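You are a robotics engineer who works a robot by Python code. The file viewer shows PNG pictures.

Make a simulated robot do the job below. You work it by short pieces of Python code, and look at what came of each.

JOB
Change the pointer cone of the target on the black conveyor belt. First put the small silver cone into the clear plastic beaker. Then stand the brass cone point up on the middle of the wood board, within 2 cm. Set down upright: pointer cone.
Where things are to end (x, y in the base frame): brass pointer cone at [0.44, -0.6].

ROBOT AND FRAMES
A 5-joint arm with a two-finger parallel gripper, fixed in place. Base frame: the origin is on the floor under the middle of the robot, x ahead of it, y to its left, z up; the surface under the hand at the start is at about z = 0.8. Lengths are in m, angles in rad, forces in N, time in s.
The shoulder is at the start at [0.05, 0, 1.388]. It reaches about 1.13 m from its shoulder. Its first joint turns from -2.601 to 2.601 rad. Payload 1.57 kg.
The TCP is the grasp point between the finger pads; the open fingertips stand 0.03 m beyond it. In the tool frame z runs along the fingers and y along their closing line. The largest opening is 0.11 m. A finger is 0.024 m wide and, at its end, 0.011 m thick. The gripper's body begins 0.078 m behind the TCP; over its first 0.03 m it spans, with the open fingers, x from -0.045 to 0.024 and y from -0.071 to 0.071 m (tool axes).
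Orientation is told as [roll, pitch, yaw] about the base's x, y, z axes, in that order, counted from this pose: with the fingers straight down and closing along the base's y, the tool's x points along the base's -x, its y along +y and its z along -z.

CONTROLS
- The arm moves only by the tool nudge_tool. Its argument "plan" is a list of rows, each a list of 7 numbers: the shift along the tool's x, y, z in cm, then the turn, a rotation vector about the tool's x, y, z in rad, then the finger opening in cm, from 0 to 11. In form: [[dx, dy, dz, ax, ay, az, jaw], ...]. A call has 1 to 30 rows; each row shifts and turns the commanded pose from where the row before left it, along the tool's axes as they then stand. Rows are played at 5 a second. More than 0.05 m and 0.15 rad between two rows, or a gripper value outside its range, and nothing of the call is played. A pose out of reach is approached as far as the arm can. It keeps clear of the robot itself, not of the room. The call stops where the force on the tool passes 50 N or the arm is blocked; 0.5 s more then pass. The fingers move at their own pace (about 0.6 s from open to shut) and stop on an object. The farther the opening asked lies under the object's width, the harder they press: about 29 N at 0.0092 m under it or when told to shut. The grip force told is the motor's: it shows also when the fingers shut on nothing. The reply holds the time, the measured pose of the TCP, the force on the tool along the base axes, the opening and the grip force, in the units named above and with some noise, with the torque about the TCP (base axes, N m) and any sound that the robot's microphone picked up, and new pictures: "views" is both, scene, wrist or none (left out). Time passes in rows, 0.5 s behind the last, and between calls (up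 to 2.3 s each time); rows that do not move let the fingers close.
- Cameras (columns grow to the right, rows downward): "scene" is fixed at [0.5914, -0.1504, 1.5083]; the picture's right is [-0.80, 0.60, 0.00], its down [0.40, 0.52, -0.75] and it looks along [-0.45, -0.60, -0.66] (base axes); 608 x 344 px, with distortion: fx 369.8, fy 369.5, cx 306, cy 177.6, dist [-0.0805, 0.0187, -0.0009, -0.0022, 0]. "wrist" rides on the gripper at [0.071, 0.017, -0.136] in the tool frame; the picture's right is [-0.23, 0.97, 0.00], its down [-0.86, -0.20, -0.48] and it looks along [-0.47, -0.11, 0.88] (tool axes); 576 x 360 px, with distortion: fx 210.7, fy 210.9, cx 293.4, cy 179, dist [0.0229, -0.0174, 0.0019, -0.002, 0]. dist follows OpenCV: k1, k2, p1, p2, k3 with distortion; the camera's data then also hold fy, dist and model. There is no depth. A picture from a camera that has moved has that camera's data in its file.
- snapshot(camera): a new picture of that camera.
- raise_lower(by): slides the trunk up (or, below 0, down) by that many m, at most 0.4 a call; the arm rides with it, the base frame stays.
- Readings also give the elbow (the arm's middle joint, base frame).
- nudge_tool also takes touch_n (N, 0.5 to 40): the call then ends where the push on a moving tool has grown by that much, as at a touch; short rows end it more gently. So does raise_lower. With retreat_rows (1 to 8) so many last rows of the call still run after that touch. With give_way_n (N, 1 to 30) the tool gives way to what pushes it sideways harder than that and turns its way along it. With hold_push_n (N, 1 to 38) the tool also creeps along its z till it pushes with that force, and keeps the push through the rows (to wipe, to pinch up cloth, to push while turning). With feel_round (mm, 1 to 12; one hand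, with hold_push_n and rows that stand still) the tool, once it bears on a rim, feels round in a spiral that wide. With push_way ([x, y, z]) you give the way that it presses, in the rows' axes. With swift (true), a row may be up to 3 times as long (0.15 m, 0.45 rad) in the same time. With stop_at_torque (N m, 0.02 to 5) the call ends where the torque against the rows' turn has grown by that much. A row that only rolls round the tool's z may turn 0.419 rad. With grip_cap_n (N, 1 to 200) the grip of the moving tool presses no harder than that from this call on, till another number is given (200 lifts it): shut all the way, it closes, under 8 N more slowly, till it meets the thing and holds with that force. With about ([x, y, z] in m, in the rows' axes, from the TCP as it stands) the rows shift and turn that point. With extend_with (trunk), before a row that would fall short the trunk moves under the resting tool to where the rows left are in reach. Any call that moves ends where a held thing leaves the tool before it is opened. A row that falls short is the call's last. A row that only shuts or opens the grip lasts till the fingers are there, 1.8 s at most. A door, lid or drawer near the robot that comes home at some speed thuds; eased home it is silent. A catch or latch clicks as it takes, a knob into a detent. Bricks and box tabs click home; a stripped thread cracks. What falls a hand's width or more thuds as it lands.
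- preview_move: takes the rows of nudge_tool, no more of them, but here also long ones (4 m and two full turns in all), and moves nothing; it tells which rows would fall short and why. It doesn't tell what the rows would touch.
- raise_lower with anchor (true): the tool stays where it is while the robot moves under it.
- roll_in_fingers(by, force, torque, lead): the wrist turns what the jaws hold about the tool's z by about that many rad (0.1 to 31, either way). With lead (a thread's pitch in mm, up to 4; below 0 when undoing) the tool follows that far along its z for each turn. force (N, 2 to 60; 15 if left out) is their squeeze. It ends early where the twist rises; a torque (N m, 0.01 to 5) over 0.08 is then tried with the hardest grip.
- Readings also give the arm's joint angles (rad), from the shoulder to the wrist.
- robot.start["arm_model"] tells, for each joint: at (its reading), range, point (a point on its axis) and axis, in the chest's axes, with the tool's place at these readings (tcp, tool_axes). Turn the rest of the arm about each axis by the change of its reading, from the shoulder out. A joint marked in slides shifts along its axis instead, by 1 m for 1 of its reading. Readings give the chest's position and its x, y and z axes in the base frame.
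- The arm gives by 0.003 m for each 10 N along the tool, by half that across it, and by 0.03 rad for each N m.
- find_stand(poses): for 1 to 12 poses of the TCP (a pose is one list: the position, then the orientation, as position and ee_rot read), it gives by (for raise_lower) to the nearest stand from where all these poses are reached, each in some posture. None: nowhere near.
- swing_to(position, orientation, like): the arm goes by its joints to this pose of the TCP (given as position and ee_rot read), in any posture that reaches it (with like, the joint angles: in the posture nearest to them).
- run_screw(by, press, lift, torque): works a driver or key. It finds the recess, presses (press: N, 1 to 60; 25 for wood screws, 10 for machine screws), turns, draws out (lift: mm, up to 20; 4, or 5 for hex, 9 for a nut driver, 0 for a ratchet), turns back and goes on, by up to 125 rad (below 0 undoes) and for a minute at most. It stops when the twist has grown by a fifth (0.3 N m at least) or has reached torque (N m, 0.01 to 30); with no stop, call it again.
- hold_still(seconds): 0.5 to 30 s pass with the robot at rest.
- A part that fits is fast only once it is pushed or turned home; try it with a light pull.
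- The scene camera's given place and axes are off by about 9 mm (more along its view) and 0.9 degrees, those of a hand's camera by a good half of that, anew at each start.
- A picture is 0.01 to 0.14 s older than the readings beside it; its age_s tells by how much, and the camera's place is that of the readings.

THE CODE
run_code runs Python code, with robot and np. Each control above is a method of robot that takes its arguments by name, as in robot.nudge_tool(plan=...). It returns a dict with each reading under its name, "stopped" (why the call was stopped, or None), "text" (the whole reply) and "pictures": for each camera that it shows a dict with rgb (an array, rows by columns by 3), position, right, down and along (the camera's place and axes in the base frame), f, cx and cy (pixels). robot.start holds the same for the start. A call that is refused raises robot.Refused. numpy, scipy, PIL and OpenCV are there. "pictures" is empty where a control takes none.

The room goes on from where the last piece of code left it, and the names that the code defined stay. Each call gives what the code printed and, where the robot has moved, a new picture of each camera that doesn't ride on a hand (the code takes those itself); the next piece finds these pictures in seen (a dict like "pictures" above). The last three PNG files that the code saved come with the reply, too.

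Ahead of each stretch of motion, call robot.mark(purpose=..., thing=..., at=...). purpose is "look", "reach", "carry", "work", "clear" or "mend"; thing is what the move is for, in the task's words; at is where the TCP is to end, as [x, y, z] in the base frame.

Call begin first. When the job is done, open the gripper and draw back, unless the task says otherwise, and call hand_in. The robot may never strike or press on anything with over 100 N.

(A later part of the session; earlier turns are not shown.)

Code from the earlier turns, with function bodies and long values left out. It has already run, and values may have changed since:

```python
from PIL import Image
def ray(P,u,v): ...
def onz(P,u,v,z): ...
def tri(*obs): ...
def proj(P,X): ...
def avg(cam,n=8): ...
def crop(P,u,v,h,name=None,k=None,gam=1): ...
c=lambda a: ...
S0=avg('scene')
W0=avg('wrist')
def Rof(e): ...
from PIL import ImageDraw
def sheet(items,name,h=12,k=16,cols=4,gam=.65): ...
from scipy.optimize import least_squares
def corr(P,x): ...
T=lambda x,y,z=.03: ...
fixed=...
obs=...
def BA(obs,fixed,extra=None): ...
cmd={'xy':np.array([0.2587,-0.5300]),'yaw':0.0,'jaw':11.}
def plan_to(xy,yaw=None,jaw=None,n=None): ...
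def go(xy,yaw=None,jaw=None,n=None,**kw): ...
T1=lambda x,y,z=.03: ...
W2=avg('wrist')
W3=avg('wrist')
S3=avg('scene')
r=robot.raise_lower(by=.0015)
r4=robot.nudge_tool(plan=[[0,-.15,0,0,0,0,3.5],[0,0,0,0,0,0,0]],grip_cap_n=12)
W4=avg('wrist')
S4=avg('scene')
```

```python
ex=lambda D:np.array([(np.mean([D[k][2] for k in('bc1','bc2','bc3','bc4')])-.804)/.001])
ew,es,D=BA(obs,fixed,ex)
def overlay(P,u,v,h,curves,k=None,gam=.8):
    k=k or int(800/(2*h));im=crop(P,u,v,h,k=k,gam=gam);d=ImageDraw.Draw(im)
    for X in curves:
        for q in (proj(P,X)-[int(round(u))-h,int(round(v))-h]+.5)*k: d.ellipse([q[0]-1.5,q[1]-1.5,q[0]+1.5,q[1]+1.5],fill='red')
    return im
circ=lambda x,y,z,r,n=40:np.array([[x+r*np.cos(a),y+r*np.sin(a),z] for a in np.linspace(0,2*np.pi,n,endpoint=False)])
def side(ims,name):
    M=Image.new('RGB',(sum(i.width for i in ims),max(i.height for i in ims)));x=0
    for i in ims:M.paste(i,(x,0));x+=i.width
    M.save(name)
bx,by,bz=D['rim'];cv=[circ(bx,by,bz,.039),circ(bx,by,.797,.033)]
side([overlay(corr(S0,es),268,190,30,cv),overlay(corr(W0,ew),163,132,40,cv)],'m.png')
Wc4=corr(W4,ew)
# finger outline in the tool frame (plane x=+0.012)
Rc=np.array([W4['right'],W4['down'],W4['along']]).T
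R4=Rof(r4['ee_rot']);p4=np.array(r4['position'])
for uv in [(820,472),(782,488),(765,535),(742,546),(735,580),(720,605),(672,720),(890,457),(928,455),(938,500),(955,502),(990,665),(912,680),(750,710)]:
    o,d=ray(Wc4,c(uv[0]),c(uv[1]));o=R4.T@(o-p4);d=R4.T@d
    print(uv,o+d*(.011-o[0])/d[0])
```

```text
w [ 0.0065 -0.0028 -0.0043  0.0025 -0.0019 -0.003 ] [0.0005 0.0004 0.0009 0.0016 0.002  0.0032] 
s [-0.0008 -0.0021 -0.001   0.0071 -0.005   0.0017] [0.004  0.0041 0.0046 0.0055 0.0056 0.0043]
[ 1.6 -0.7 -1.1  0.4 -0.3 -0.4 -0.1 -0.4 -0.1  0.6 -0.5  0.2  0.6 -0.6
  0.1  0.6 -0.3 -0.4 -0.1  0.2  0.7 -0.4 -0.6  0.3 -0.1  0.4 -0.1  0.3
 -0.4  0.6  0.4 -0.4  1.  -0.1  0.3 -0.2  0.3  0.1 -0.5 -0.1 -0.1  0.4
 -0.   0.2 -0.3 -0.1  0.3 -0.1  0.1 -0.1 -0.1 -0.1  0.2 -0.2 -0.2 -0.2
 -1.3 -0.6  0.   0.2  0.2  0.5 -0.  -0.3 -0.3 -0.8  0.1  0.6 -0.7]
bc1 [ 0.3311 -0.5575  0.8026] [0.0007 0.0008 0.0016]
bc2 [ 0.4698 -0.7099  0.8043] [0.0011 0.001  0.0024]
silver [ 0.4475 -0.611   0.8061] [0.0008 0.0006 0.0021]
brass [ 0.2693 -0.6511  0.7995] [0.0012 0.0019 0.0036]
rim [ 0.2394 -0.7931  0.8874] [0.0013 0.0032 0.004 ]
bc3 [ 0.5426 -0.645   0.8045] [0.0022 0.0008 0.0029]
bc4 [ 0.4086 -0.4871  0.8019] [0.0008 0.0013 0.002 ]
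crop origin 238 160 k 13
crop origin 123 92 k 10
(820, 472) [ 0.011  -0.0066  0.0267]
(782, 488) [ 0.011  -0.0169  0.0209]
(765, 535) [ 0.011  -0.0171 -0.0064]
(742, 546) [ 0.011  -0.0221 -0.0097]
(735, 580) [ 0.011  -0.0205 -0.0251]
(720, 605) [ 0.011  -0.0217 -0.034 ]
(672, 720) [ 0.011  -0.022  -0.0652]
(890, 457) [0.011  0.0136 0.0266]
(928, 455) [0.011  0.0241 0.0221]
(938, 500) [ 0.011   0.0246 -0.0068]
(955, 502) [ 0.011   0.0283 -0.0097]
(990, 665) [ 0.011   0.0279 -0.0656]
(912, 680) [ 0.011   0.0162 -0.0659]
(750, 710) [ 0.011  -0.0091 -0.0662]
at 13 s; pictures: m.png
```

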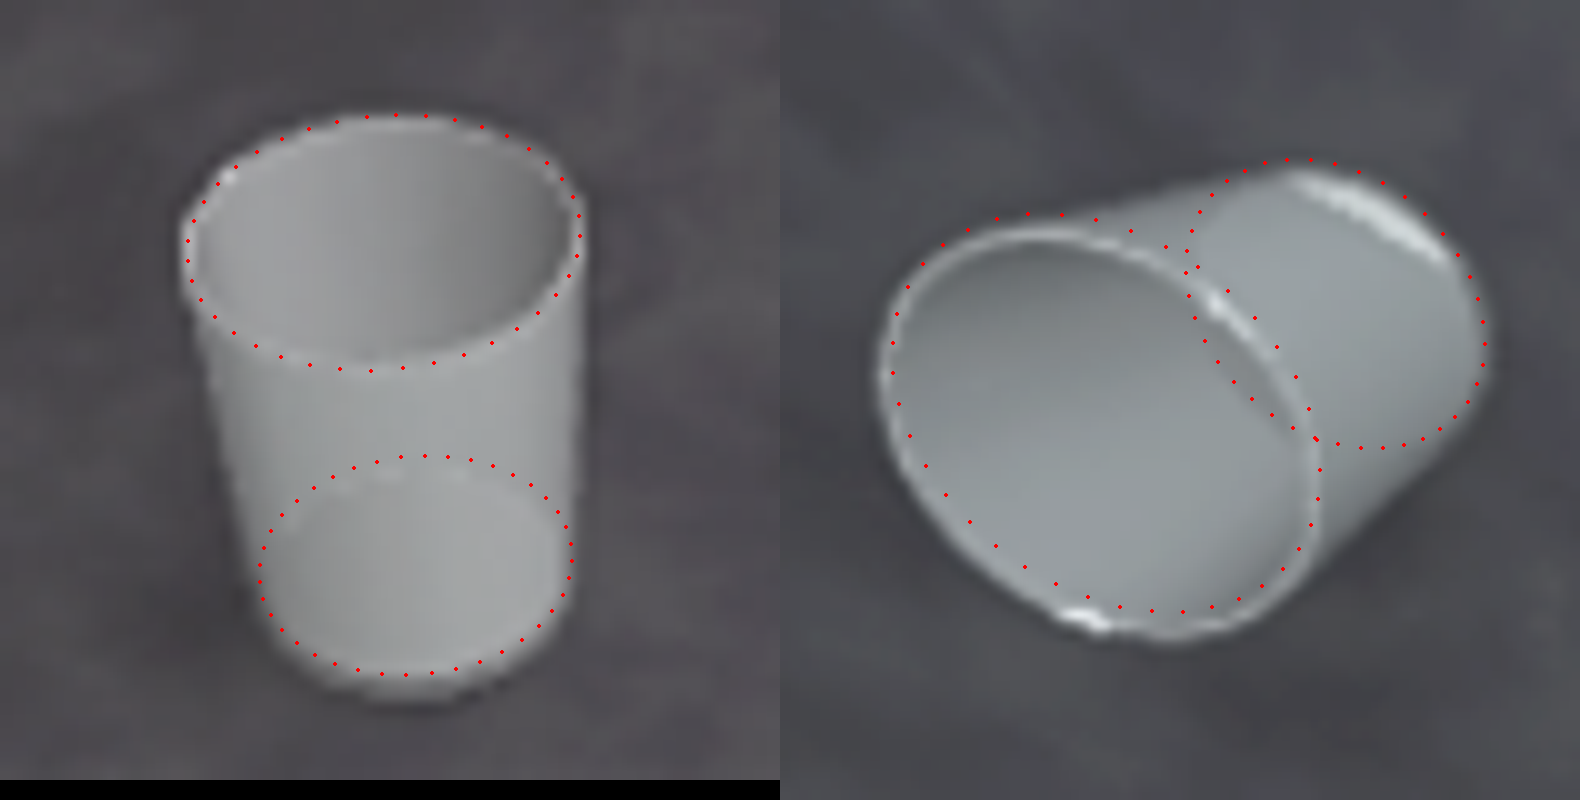

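```python
sp=np.array([(186,240),(229,176),(310,131),(396,119),(483,131),(548,166),(579,225),(556,293),(492,343),(403,367),(310,362),(233,331),(197,290)])/13-.5+[238,160]
wp=(np.array([(884,370),(905,290),(960,245),(1040,233),(1140,255),(1216,302),(1280,372),(1315,470),(1300,560),(1240,620),(1170,636),(1085,620),(980,560),(905,460)])-[780,0])/10-.5+[123,92]
def fitcirc(views,x0):
    def f(x):
        return np.concatenate([[np.linalg.norm(onz(P,*q,x[2])[:2]-x[:2])-x[3] for q in pts] for P,pts in views])
    s=least_squares(f,x0);print(s.x,np.abs(s.fun).max());return s.x
B=fitcirc([(corr(S0,es),sp),(corr(W0,ew),wp)],[.24,-.79,.887,.039])
ims=[]
cv=[circ(*B),circ(B[0],B[1],.793,.034)]
side([overlay(corr(S0,es),268,190,30,cv),overlay(corr(W0,ew),163,132,40,cv)],'m.png')
```

```text
[ 0.2417 -0.7927  0.8896  0.039 ] 0.002916192837528364
crop origin 238 160 k 13
crop origin 123 92 k 10
at 13 s; pictures: m.png
```

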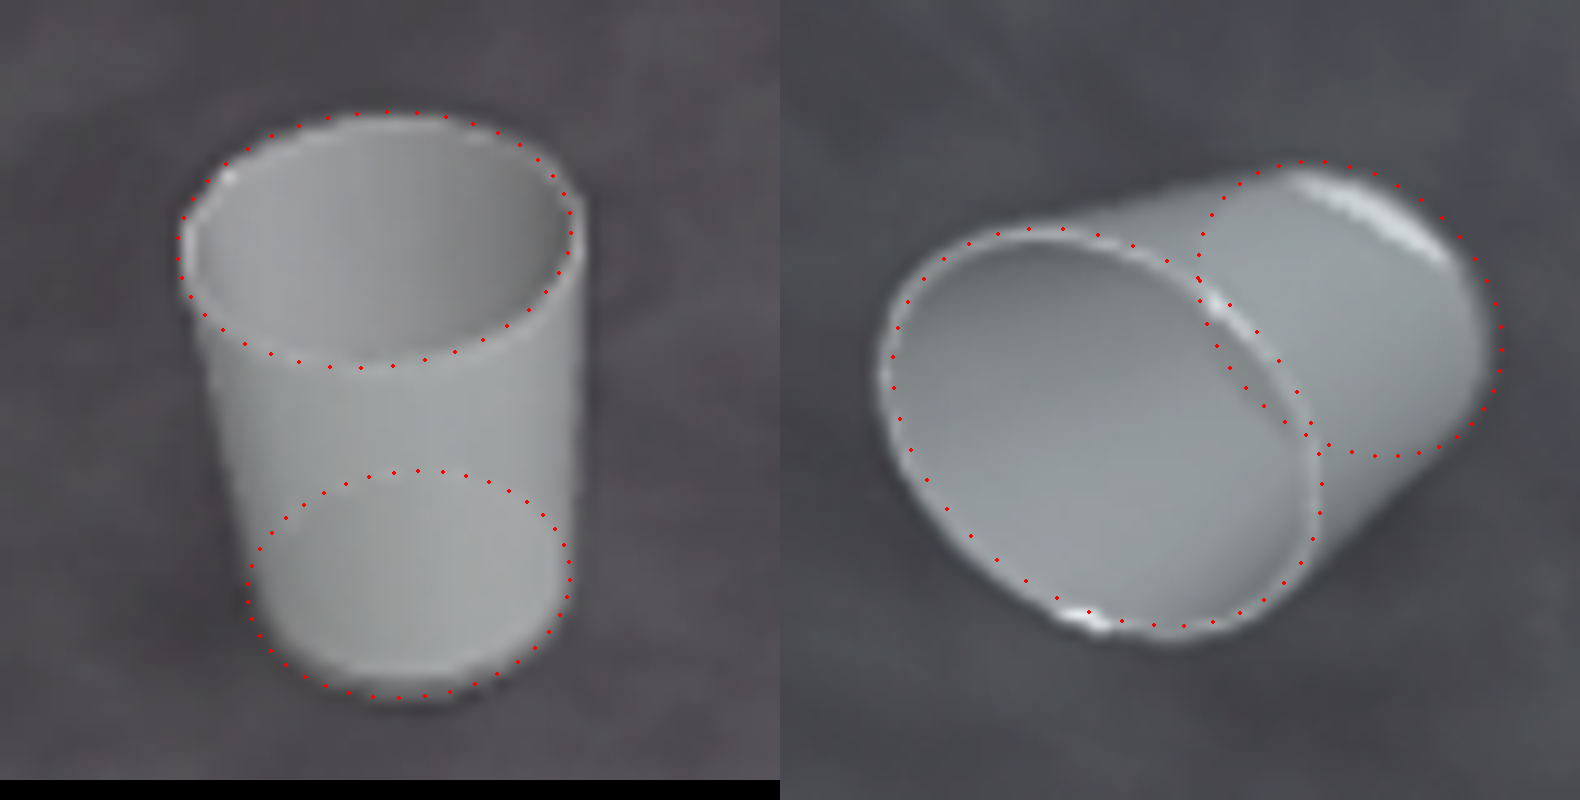

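```python
robot.mark(purpose='carry',thing='small silver cone',at=[.241,-.793,.835])
r=robot.raise_lower(by=.11);print(r['text'])
Wl=avg('wrist',3);crop(Wl,287,165,45,'a.png')
assert r['stopped'] is None and r['width']>.017
cmd.update(xy=np.array([.4482,-.6104]),yaw=.849,jaw=0.)
r5=go([.241,-.7935])
W5=avg('wrist');S5=avg('scene')
Image.fromarray(W5['rgb']).resize((1728,1080),Image.LANCZOS).save('w.png')
cv=[circ(*B),circ(B[0],B[1],.795,.033)]
side([overlay(corr(S5,es),268,175,45,cv),overlay(corr(W5,ew),287,150,57,cv)],'m.png')
```

```text
t: 14.7
position: [0.4484, -0.6113, 0.9231]
ee_rot: [0.003, 0.0, 0.848]
ft_force: [0.7, 0.1, 0.4]
torque: [-0.02, -0.03, -0.01]
width: 0.0078
gripper_force: 0.1
joint angles: [0.993, 0.0, 0.0, 0.209, 0.0, -1.573, -1.841]
elbow: [0.3932, -0.527, 1.1598]
trunk travel left (down, up): [-0.657, 0.313]
chest position: [-0.0, -0.0003, 1.1615]
chest axes: [[1.0, 0.0001, -0.0001], [-0.0001, 1.0, 0.0001], [0.0001, -0.0001, 1.0]]
stopped: the held thing left the tool; the commanded pose is now the measured one
crop origin 242 120 k 10
Traceback (most recent call last):
  File "code17", line 5, in <module>
    assert r['stopped'] is None and r['width']>.017
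           ^^^^^^^^^^^^^^^^^^^^^^^^^^^^^^^^^^^^^^^^
AssertionError
at 15 s; pictures: scene, a.png
```

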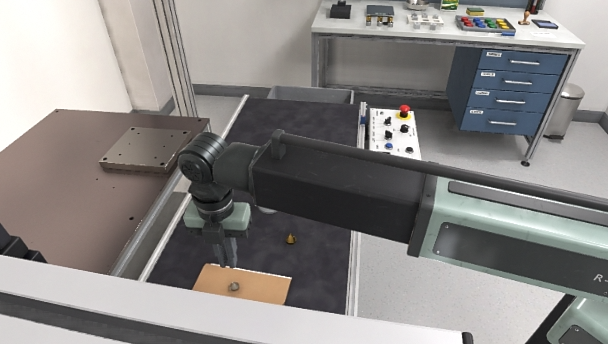

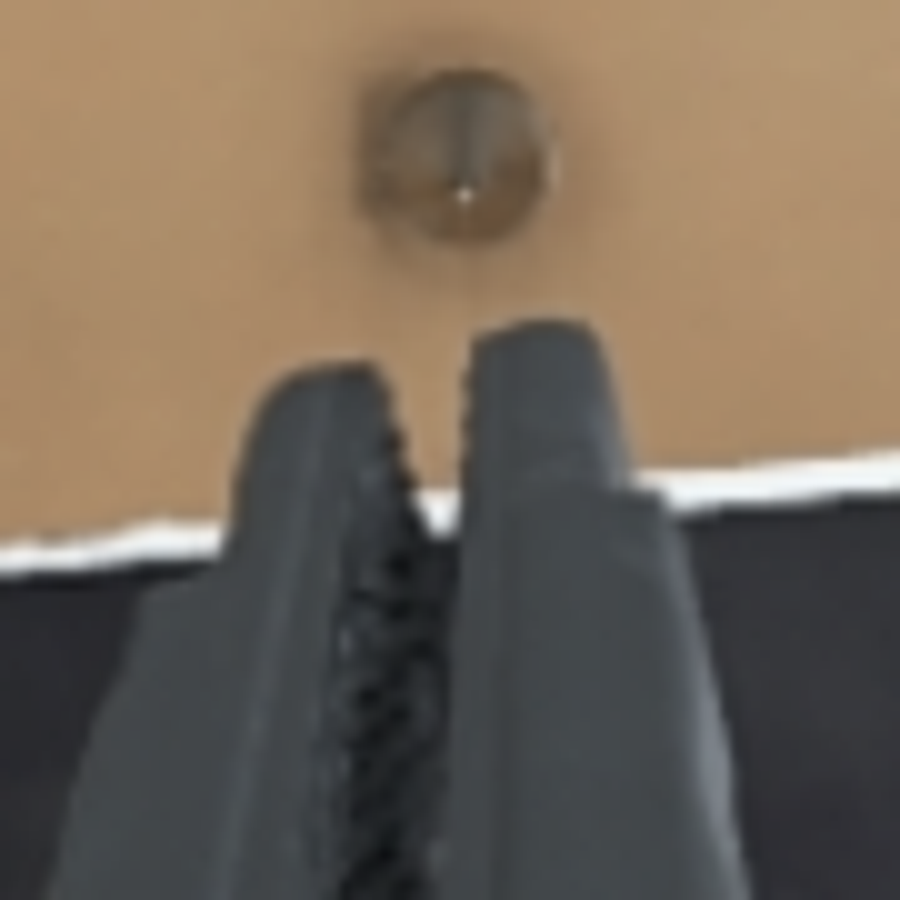

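```python
r6=r;W6=avg('wrist',12);S6=avg('scene',12)
print(W3['position'],W4['position'],W6['position'])
ims=[crop(P,234,286,14,k=14) for P in (S0,S3,S4,S6)];side(ims,'a.png')
ims=[crop(P,u,v,20,k=13,gam=.6) for P,u,v in ((W3,285,166),(W4,286,165),(W6,288,135))];side(ims,'b.png')
Image.fromarray(W6['rgb']).resize((1728,1080),Image.LANCZOS).save('w.png')
for P,uv in((W2,(285.9,148.4)),(W3,(284.3,166.3)),(W4,(286.5,165)),(W6,(287.9,135.3))):print(onz(corr(P,ew),*uv,.806))
```

```text
[ 0.3884 -0.6517  0.9702] [ 0.3883 -0.6527  0.9718] [ 0.3904 -0.6537  1.0587]
crop origin 220 272 k 14
crop origin 220 272 k 14
crop origin 220 272 k 14
crop origin 220 272 k 14
crop origin 265 146 k 13
crop origin 266 145 k 13
crop origin 268 115 k 13
[ 0.4476 -0.6111  0.806 ]
[ 0.449  -0.6107  0.806 ]
[ 0.4473 -0.6101  0.806 ]
[ 0.4495 -0.6118  0.806 ]
at 15 s; pictures: a.png, b.png, w.png
```

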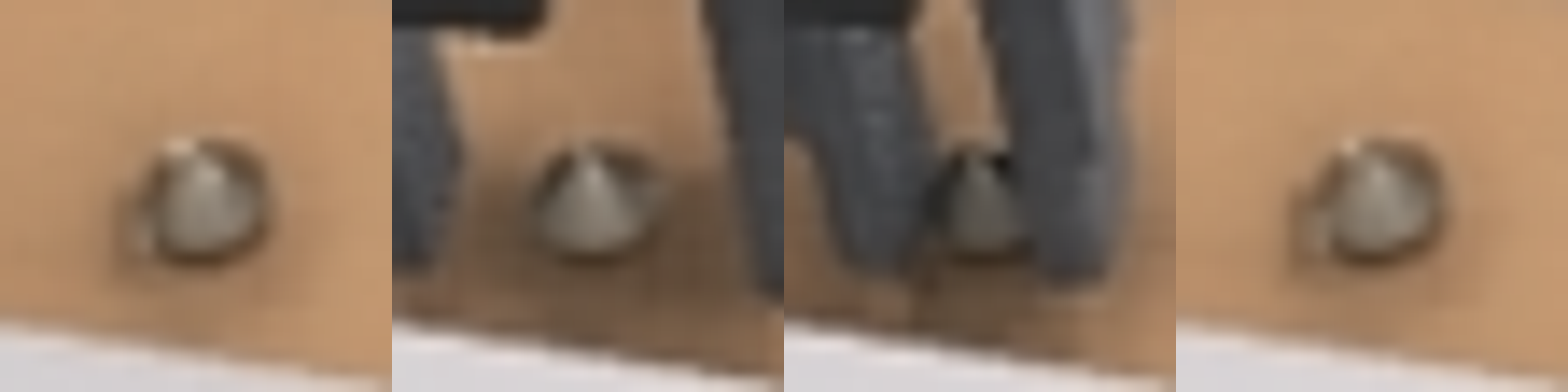

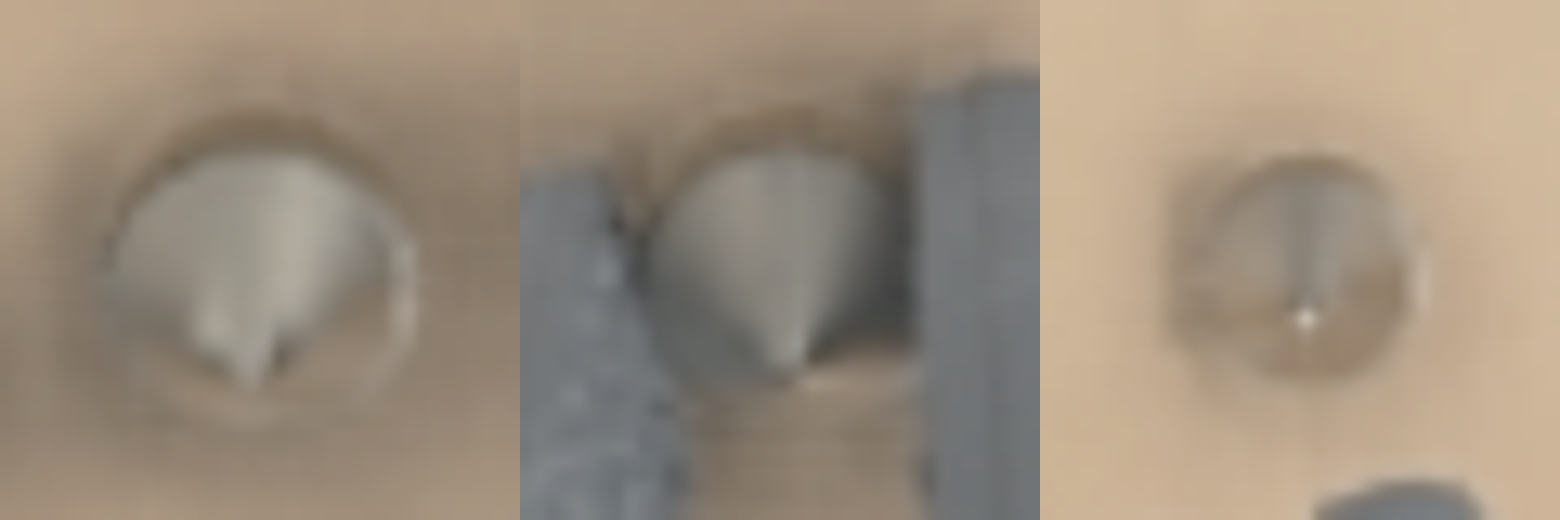

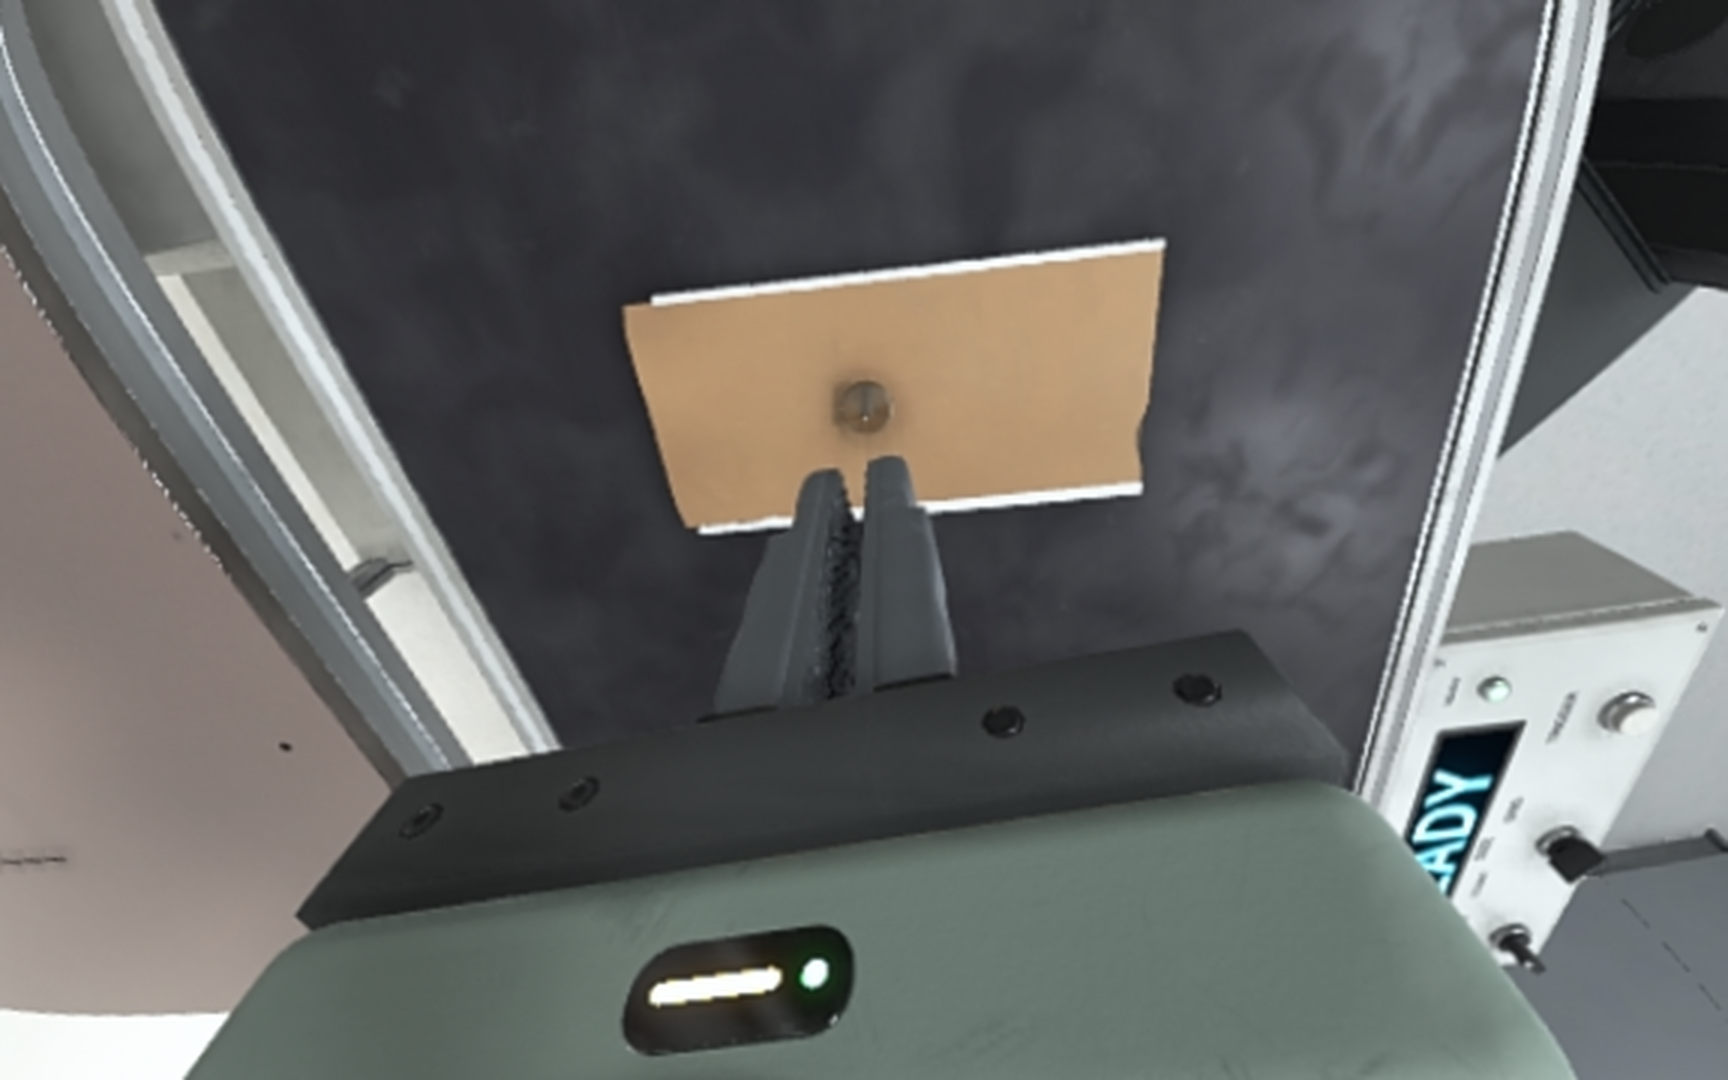

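```python
robot.mark(purpose='mend',thing='small silver cone',at=[.448,-.611,.834])
r=robot.nudge_tool(plan=[[0,0,0,0,0,0,3.2]]);print(r['position'],r['width'],r['ee_rot'])
r=robot.raise_lower(by=-.078);print(r['text'])
assert r['stopped'] is None
r7=robot.raise_lower(by=-.013,touch_n=2.5);print(r7['text'])
W7=avg('wrist');S7=avg('scene');print(W7['position'])
side([crop(W7,287,165,40,k=10),crop(S7,234,283,20,k=20)],'a.png')
```

```text
[0.4483, -0.6117, 0.9246] 0.0321 [0.003, 0.0, 0.848]
t: 17.0
position: [0.4491, -0.6094, 0.8461]
ee_rot: [0.003, 0.0, 0.848]
ft_force: [-0.2, 0.0, -0.1]
torque: [0.0, 0.0, -0.02]
width: 0.0321
gripper_force: 0.0
joint angles: [0.993, 0.0, 0.0, 0.209, 0.0, -1.573, -1.841]
elbow: [0.3943, -0.525, 1.0861]
trunk travel left (down, up): [-0.579, 0.391]
chest position: [0.0002, -0.0008, 1.085]
chest axes: [[1.0, 0.0001, 0.0], [-0.0001, 1.0, 0.0], [0.0, 0.0, 1.0]]
t: 18.6
position: [0.4477, -0.6104, 0.8337]
ee_rot: [0.001, 0.0, 0.848]
ft_force: [-0.2, -1.1, 2.7]
torque: [-0.03, 0.0, 0.01]
width: 0.0321
gripper_force: 0.1
joint angles: [0.993, 0.0, 0.0, 0.209, 0.0, -1.571, -1.841]
elbow: [0.3945, -0.5298, 1.0716]
trunk travel left (down, up): [-0.568, 0.402]
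chest position: [-0.001, 0.0014, 1.0721]
chest axes: [[1.0, 0.0, 0.0001], [0.0, 1.0, -0.0002], [-0.0001, 0.0002, 1.0]]
stopped: the force on the tool changed by as much as was asked; the commanded pose is now the measured one
[ 0.3899 -0.6526  0.9699]
crop origin 247 125 k 10
crop origin 214 263 k 20
at 19 s; pictures: scene, a.png
```

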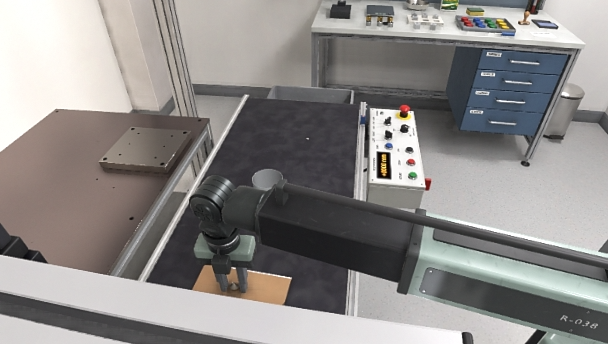

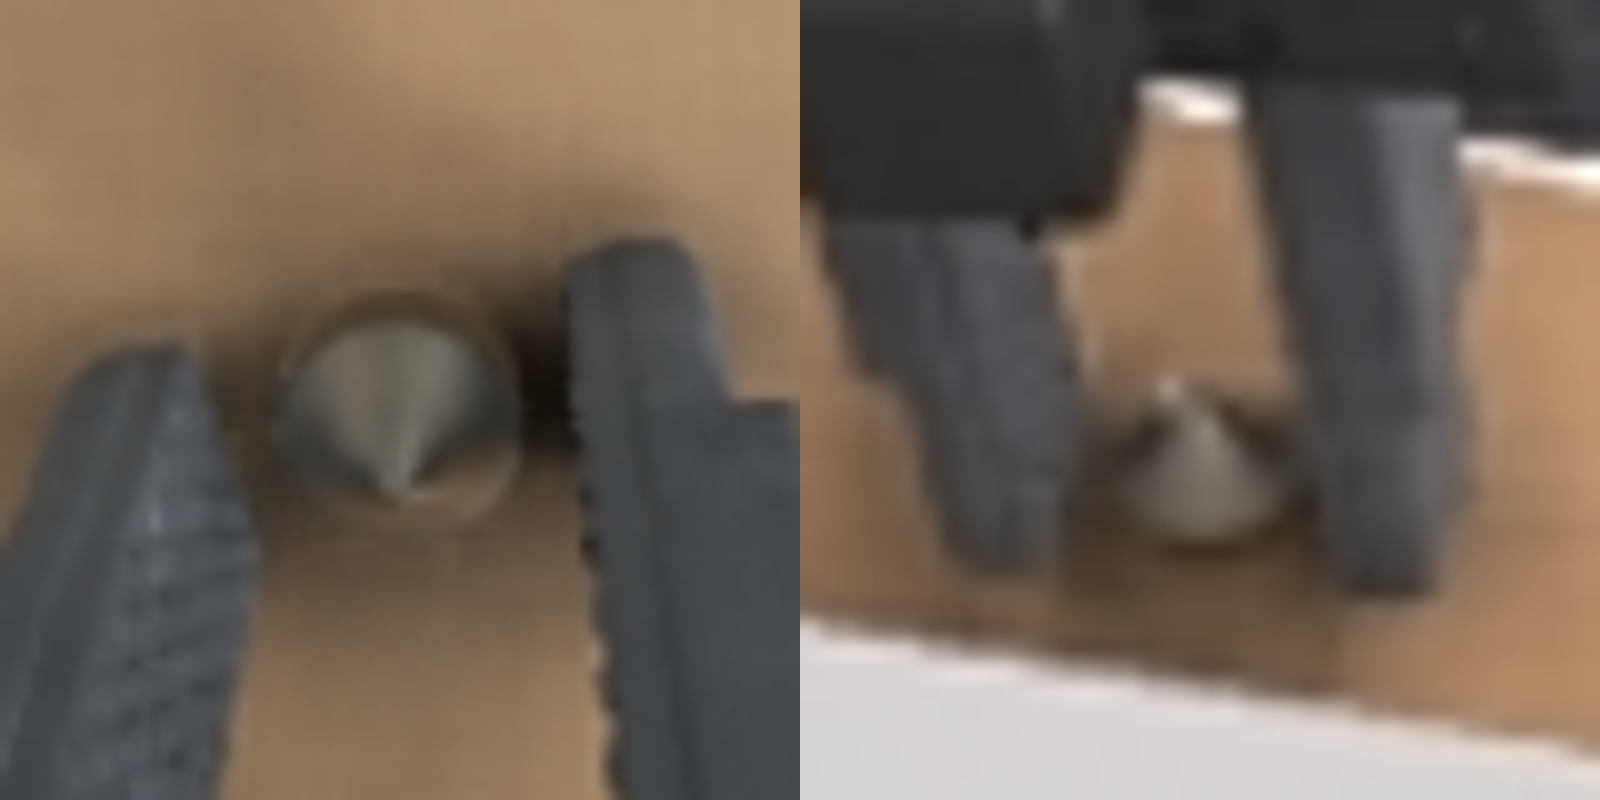

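```python
r8=robot.nudge_tool(plan=[[0,0,0,0,0,0,0],[0,0,0,0,0,0,0]],grip_cap_n=10);print(r8['text'])
W8=avg('wrist');S8=avg('scene');print(W8['position'])
side([crop(W8,287,165,40,k=10),crop(S8,234,283,20,k=20)],'a.png')
side([crop(W4,287,165,40,k=10),crop(S4,234,283,20,k=20)],'b.png')
```

```text
t: 19.8
position: [0.4475, -0.6101, 0.8337]
ee_rot: [0.001, 0.0, 0.848]
ft_force: [0.1, 0.4, 3.2]
mean force: [0.31, -0.17, 3.59]
torque: [0.0, -0.01, 0.01]
width: 0.023
gripper_force: 0.3
joint angles: [0.993, 0.0, 0.0, 0.209, 0.0, -1.571, -1.841]
elbow: [0.3945, -0.5298, 1.0716]
joints allow a turn about the tool's z of: [4.712, -1.047]
trunk travel left (down, up): [-0.568, 0.402]
chest position: [-0.001, 0.0014, 1.0721]
chest axes: [[1.0, 0.0, 0.0001], [0.0, 1.0, -0.0002], [-0.0001, 0.0002, 1.0]]
stops so far: 1, the hardest at 63 N
stopped in row 1: the force on the tool passed its limit at 63 N (the readings are from after the stop); the commanded pose is now the measured one
[ 0.3897 -0.6524  0.9699]
crop origin 247 125 k 10
crop origin 214 263 k 20
crop origin 247 125 k 10
crop origin 214 263 k 20
at 20 s; hardest force stop 63 N; pictures: scene, a.png, b.png
```

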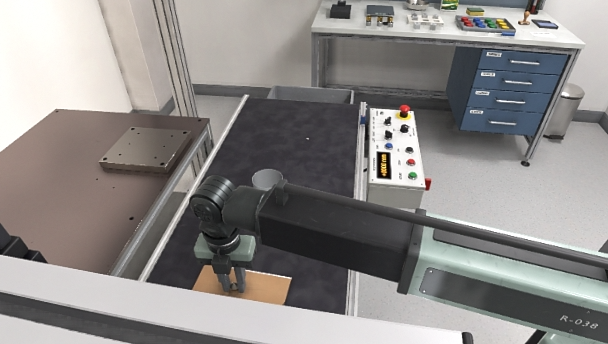

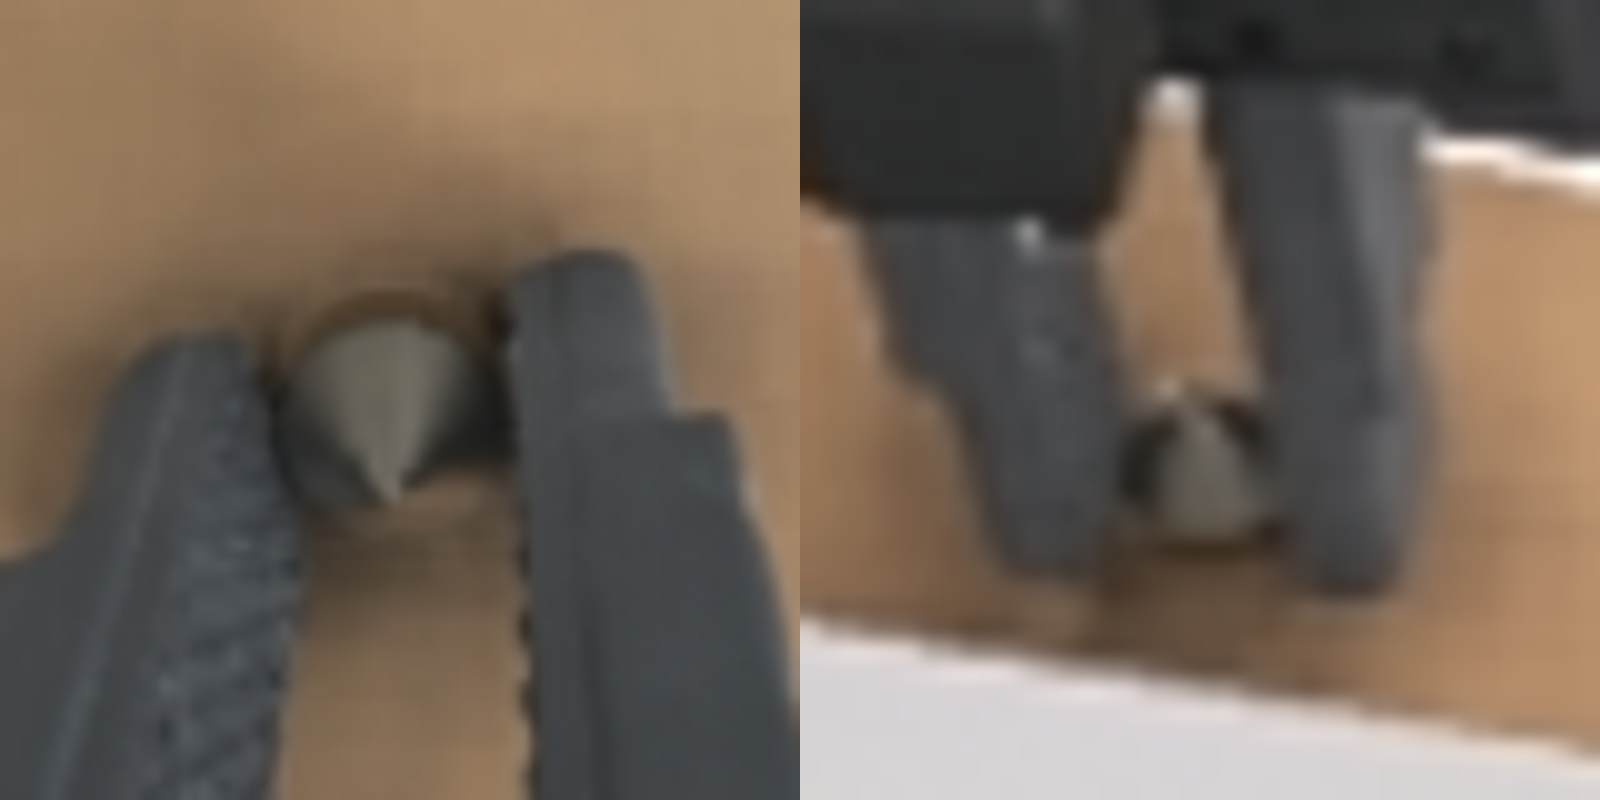

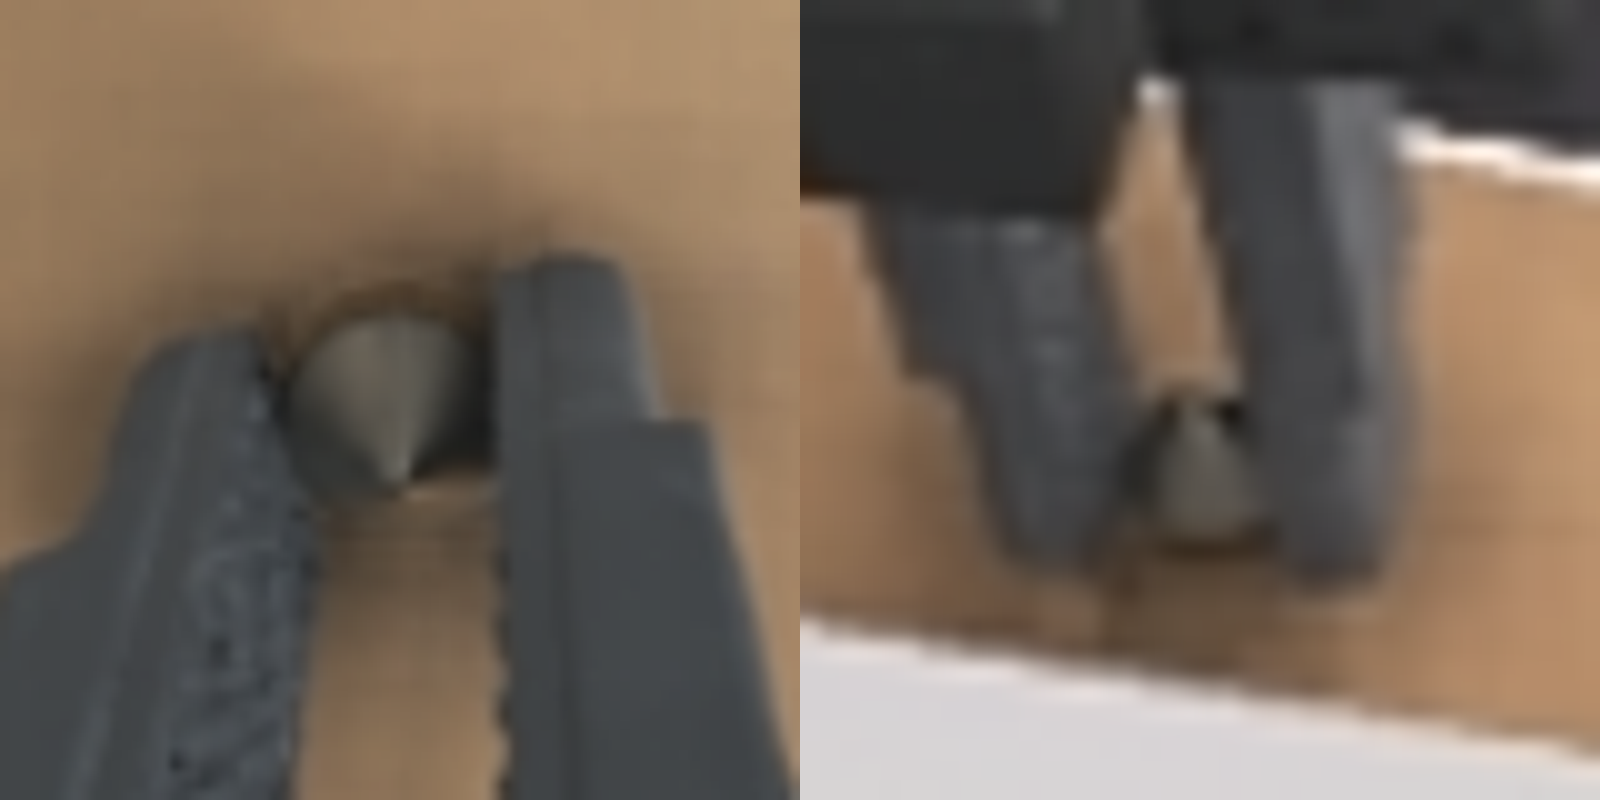

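```python
r9=robot.nudge_tool(plan=[[0,0,0,0,0,0,1.85],[0,0,0,0,0,0,1.85]],grip_cap_n=7.5);print(r9['text'])
W9=avg('wrist');S9=avg('scene');print(W9['position'])
side([crop(W9,287,165,40,k=10),crop(S9,234,283,20,k=20)],'a.png')
```

```text
t: 21.1
position: [0.4473, -0.6099, 0.8337]
ee_rot: [0.001, 0.0, 0.848]
ft_force: [0.6, -0.3, 3.5]
mean force: [0.3, -0.09, 3.37]
torque: [0.01, 0.01, -0.02]
width: 0.0201
gripper_force: 5.8
joint angles: [0.993, 0.0, 0.0, 0.209, 0.0, -1.571, -1.841]
elbow: [0.3941, -0.5263, 1.0719]
joints allow a turn about the tool's z of: [4.712, -1.047]
trunk travel left (down, up): [-0.568, 0.402]
chest position: [-0.001, 0.0013, 1.0721]
chest axes: [[1.0, 0.0, 0.0001], [0.0, 1.0, -0.0002], [-0.0001, 0.0002, 1.0]]
stops so far: 1, the hardest at 63 N
[ 0.3895 -0.6522  0.9699]
crop origin 247 125 k 10
crop origin 214 263 k 20
at 21 s; pictures: scene, a.png
```

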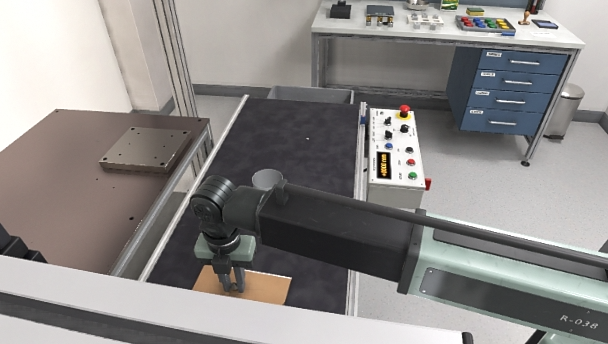

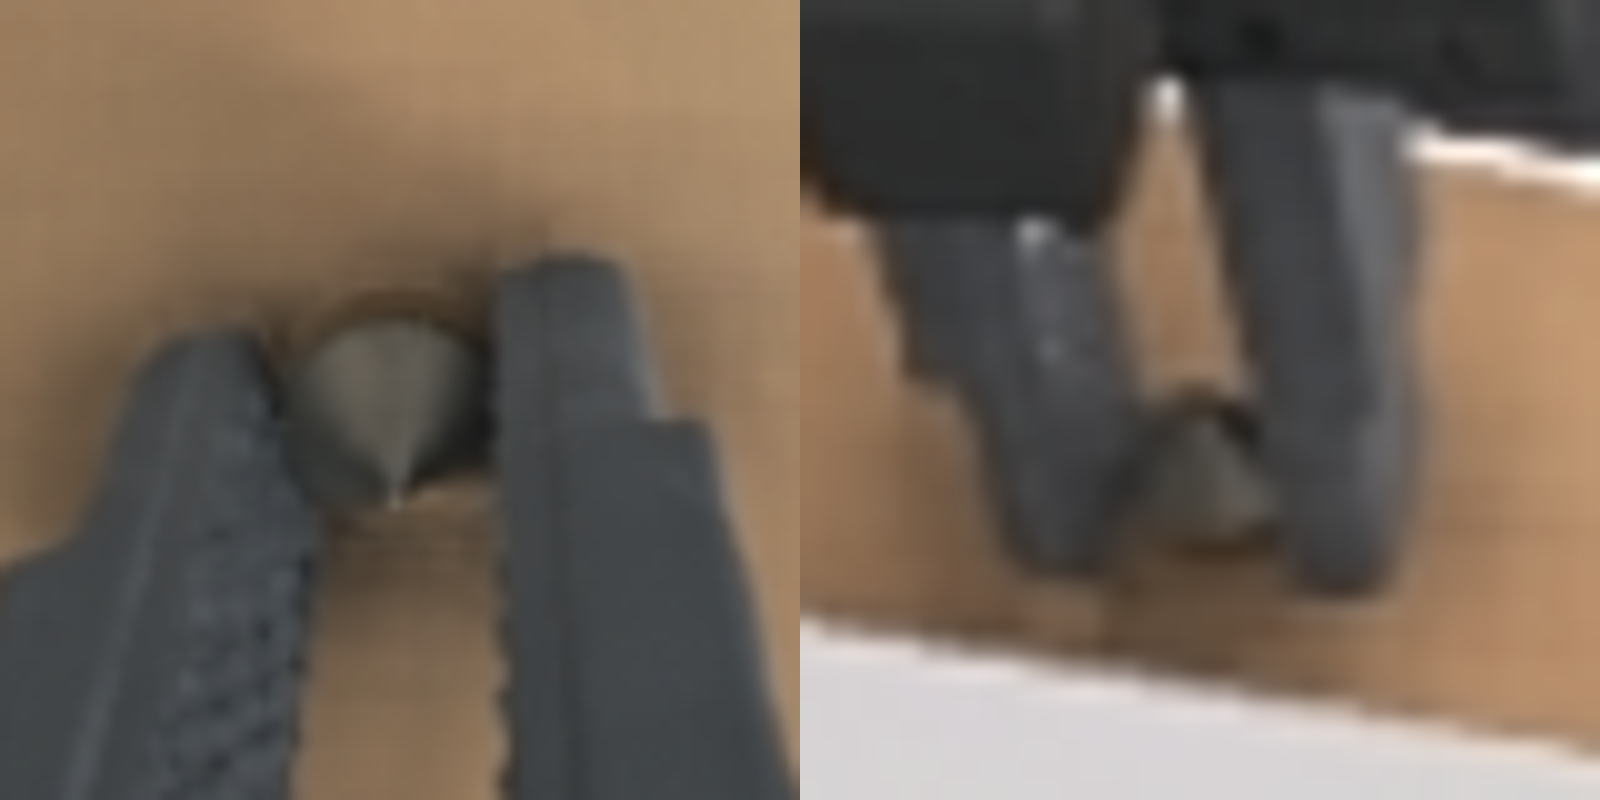

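```python
robot.mark(purpose='carry',thing='small silver cone',at=[.241,-.793,.835])
r10=robot.raise_lower(by=.012,touch_n=20);print(r10['text'])
W10=avg('wrist');S10=avg('scene');print(W10['position'])
side([crop(W10,287,165,40,k=10),crop(S10,234,283,20,k=20)],'a.png')
```

```text
t: 22.3
position: [0.4491, -0.6085, 0.8463]
ee_rot: [0.001, 0.0, 0.848]
ft_force: [0.4, -0.1, 0.4]
torque: [-0.06, -0.01, 0.01]
width: 0.0202
gripper_force: 6.3
joint angles: [0.993, 0.0, 0.0, 0.209, 0.0, -1.571, -1.841]
elbow: [0.3923, -0.527, 1.0865]
trunk travel left (down, up): [-0.58, 0.39]
chest position: [0.0002, -0.0007, 1.0835]
chest axes: [[1.0, 0.0, 0.0], [0.0, 1.0, 0.0], [0.0, 0.0, 1.0]]
stops so far: 1, the hardest at 63 N
[ 0.3891 -0.6522  0.9811]
crop origin 247 125 k 10
crop origin 214 263 k 20
at 22 s; pictures: scene, a.png
```

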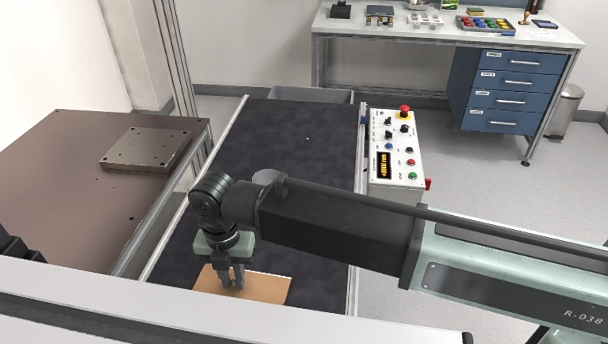

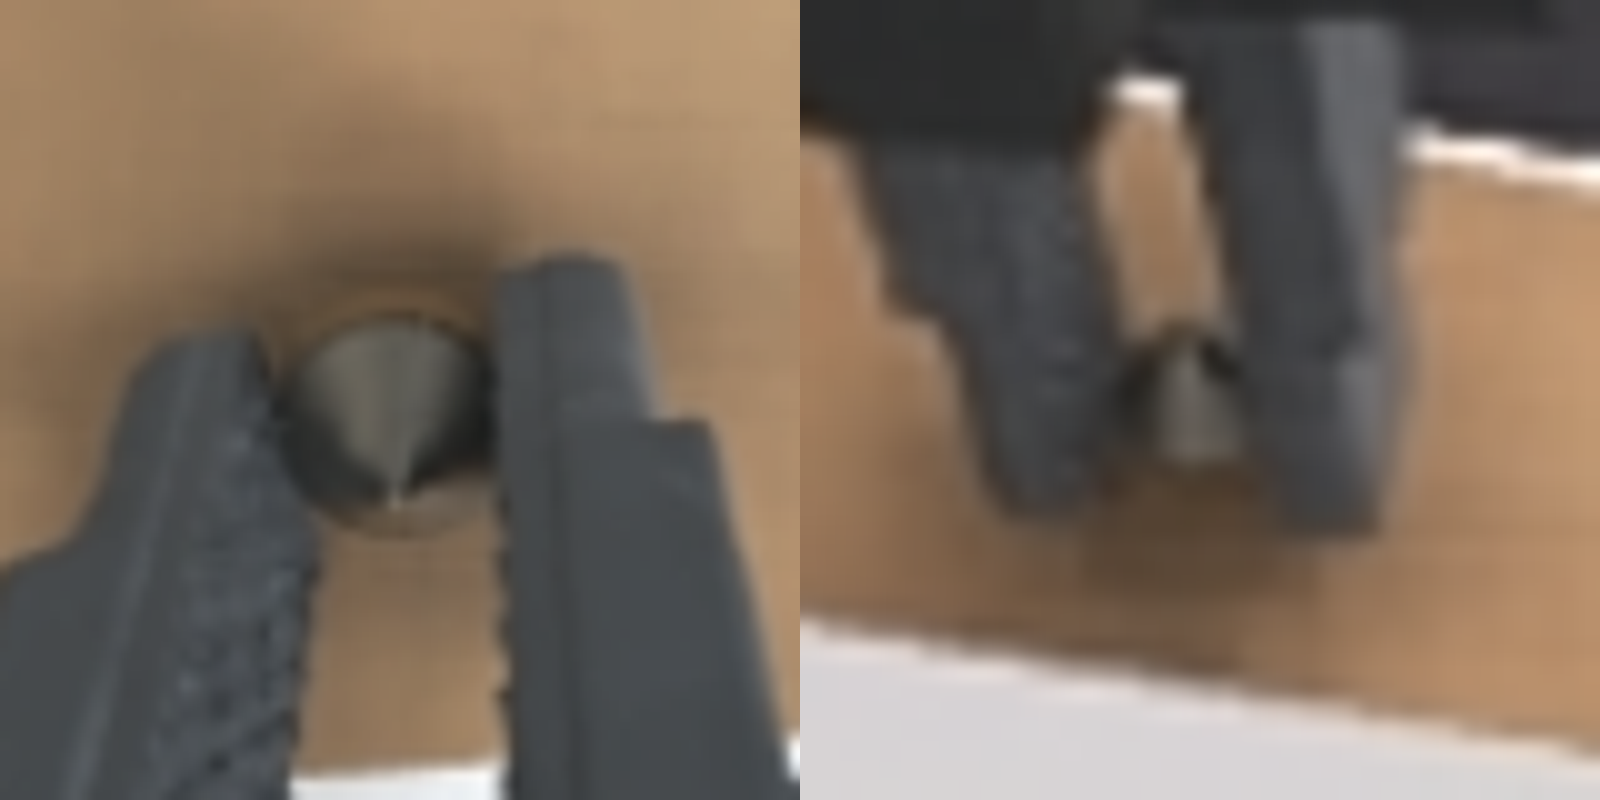

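```python
r11=robot.raise_lower(by=.09,touch_n=20);print(r11['text'])
W11=avg('wrist');S11=avg('scene');print(W11['position'])
side([crop(W10,287,165,25,k=16),crop(W11,287,165,25,k=16)],'a.png')
```

```text
t: 28.4
position: [0.449, -0.6112, 0.936]
ee_rot: [0.001, 0.0, 0.848]
ft_force: [0.8, 0.8, -0.5]
torque: [0.01, 0.01, -0.01]
width: 0.0202
gripper_force: 5.7
joint angles: [0.993, 0.0, 0.0, 0.209, 0.0, -1.571, -1.841]
elbow: [0.3937, -0.526, 1.1752]
trunk travel left (down, up): [-0.67, 0.3]
chest position: [0.0005, 0.0002, 1.1745]
chest axes: [[1.0, 0.0, 0.0], [0.0, 1.0, 0.0], [0.0, 0.0, 1.0]]
stops so far: 1, the hardest at 63 N
[ 0.3887 -0.6538  1.0721]
crop origin 262 140 k 16
crop origin 262 140 k 16
at 28 s; pictures: scene, a.png
```

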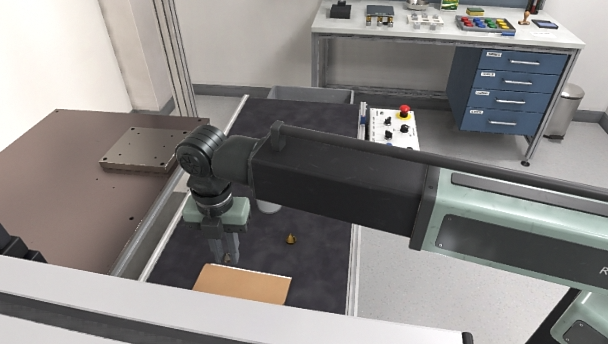

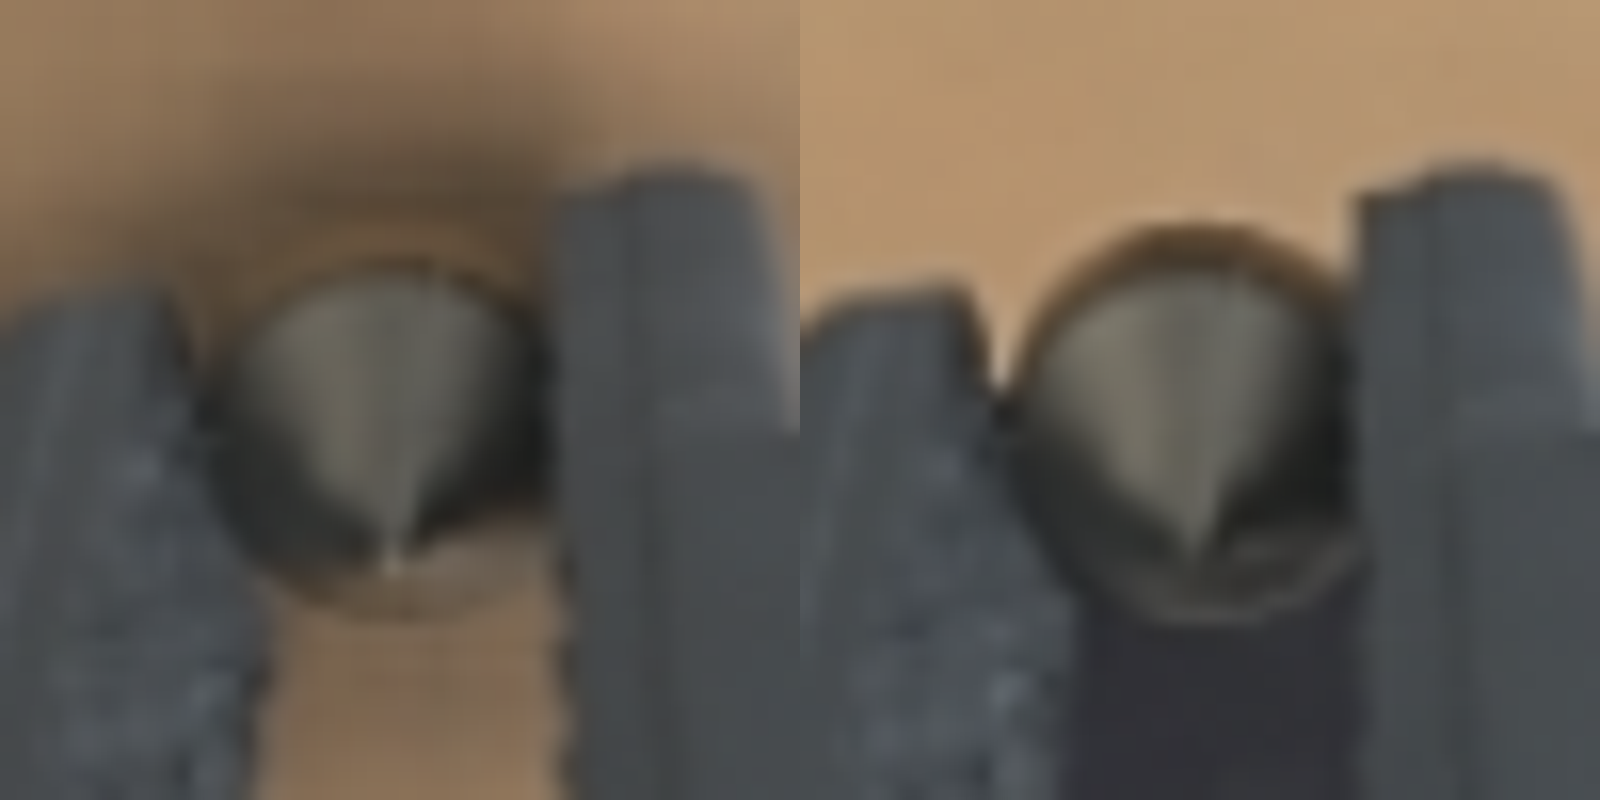

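```python
cmd.update(xy=np.array([.4482,-.6102]),yaw=.849,jaw=1.85)
r5=go([.241,-.7935],n=16)
W5=avg('wrist');S5=avg('scene')
Image.fromarray(W5['rgb']).resize((1728,1080),Image.LANCZOS).save('w.png')
cv=[circ(*B),circ(B[0],B[1],.795,.033)]
side([overlay(corr(S5,es),268,175,45,cv),overlay(corr(W5,ew),287,150,66,cv)],'m.png')
```

```text
t: 31.9
position: [0.2396, -0.7932, 0.936]
ee_rot: [0.001, 0.0, 0.848]
ft_force: [0.3, -0.5, 0.0]
torque: [0.01, 0.0, -0.03]
width: 0.0202
gripper_force: 6.0
joint angles: [1.335, 0.0, 0.0, 0.297, 0.0, -1.571, -2.183]
elbow: [0.2189, -0.6973, 1.1759]
joints allow a turn about the tool's z of: [5.061, -0.698]
trunk travel left (down, up): [-0.67, 0.3]
chest position: [0.0004, 0.0001, 1.1744]
chest axes: [[1.0, 0.0, 0.0001], [0.0, 1.0, 0.0001], [-0.0001, -0.0001, 1.0]]
stops so far: 1, the hardest at 63 N
crop origin 223 130 k 8
crop origin 221 84 k 6
at 32 s; pictures: scene, w.png, m.png
```

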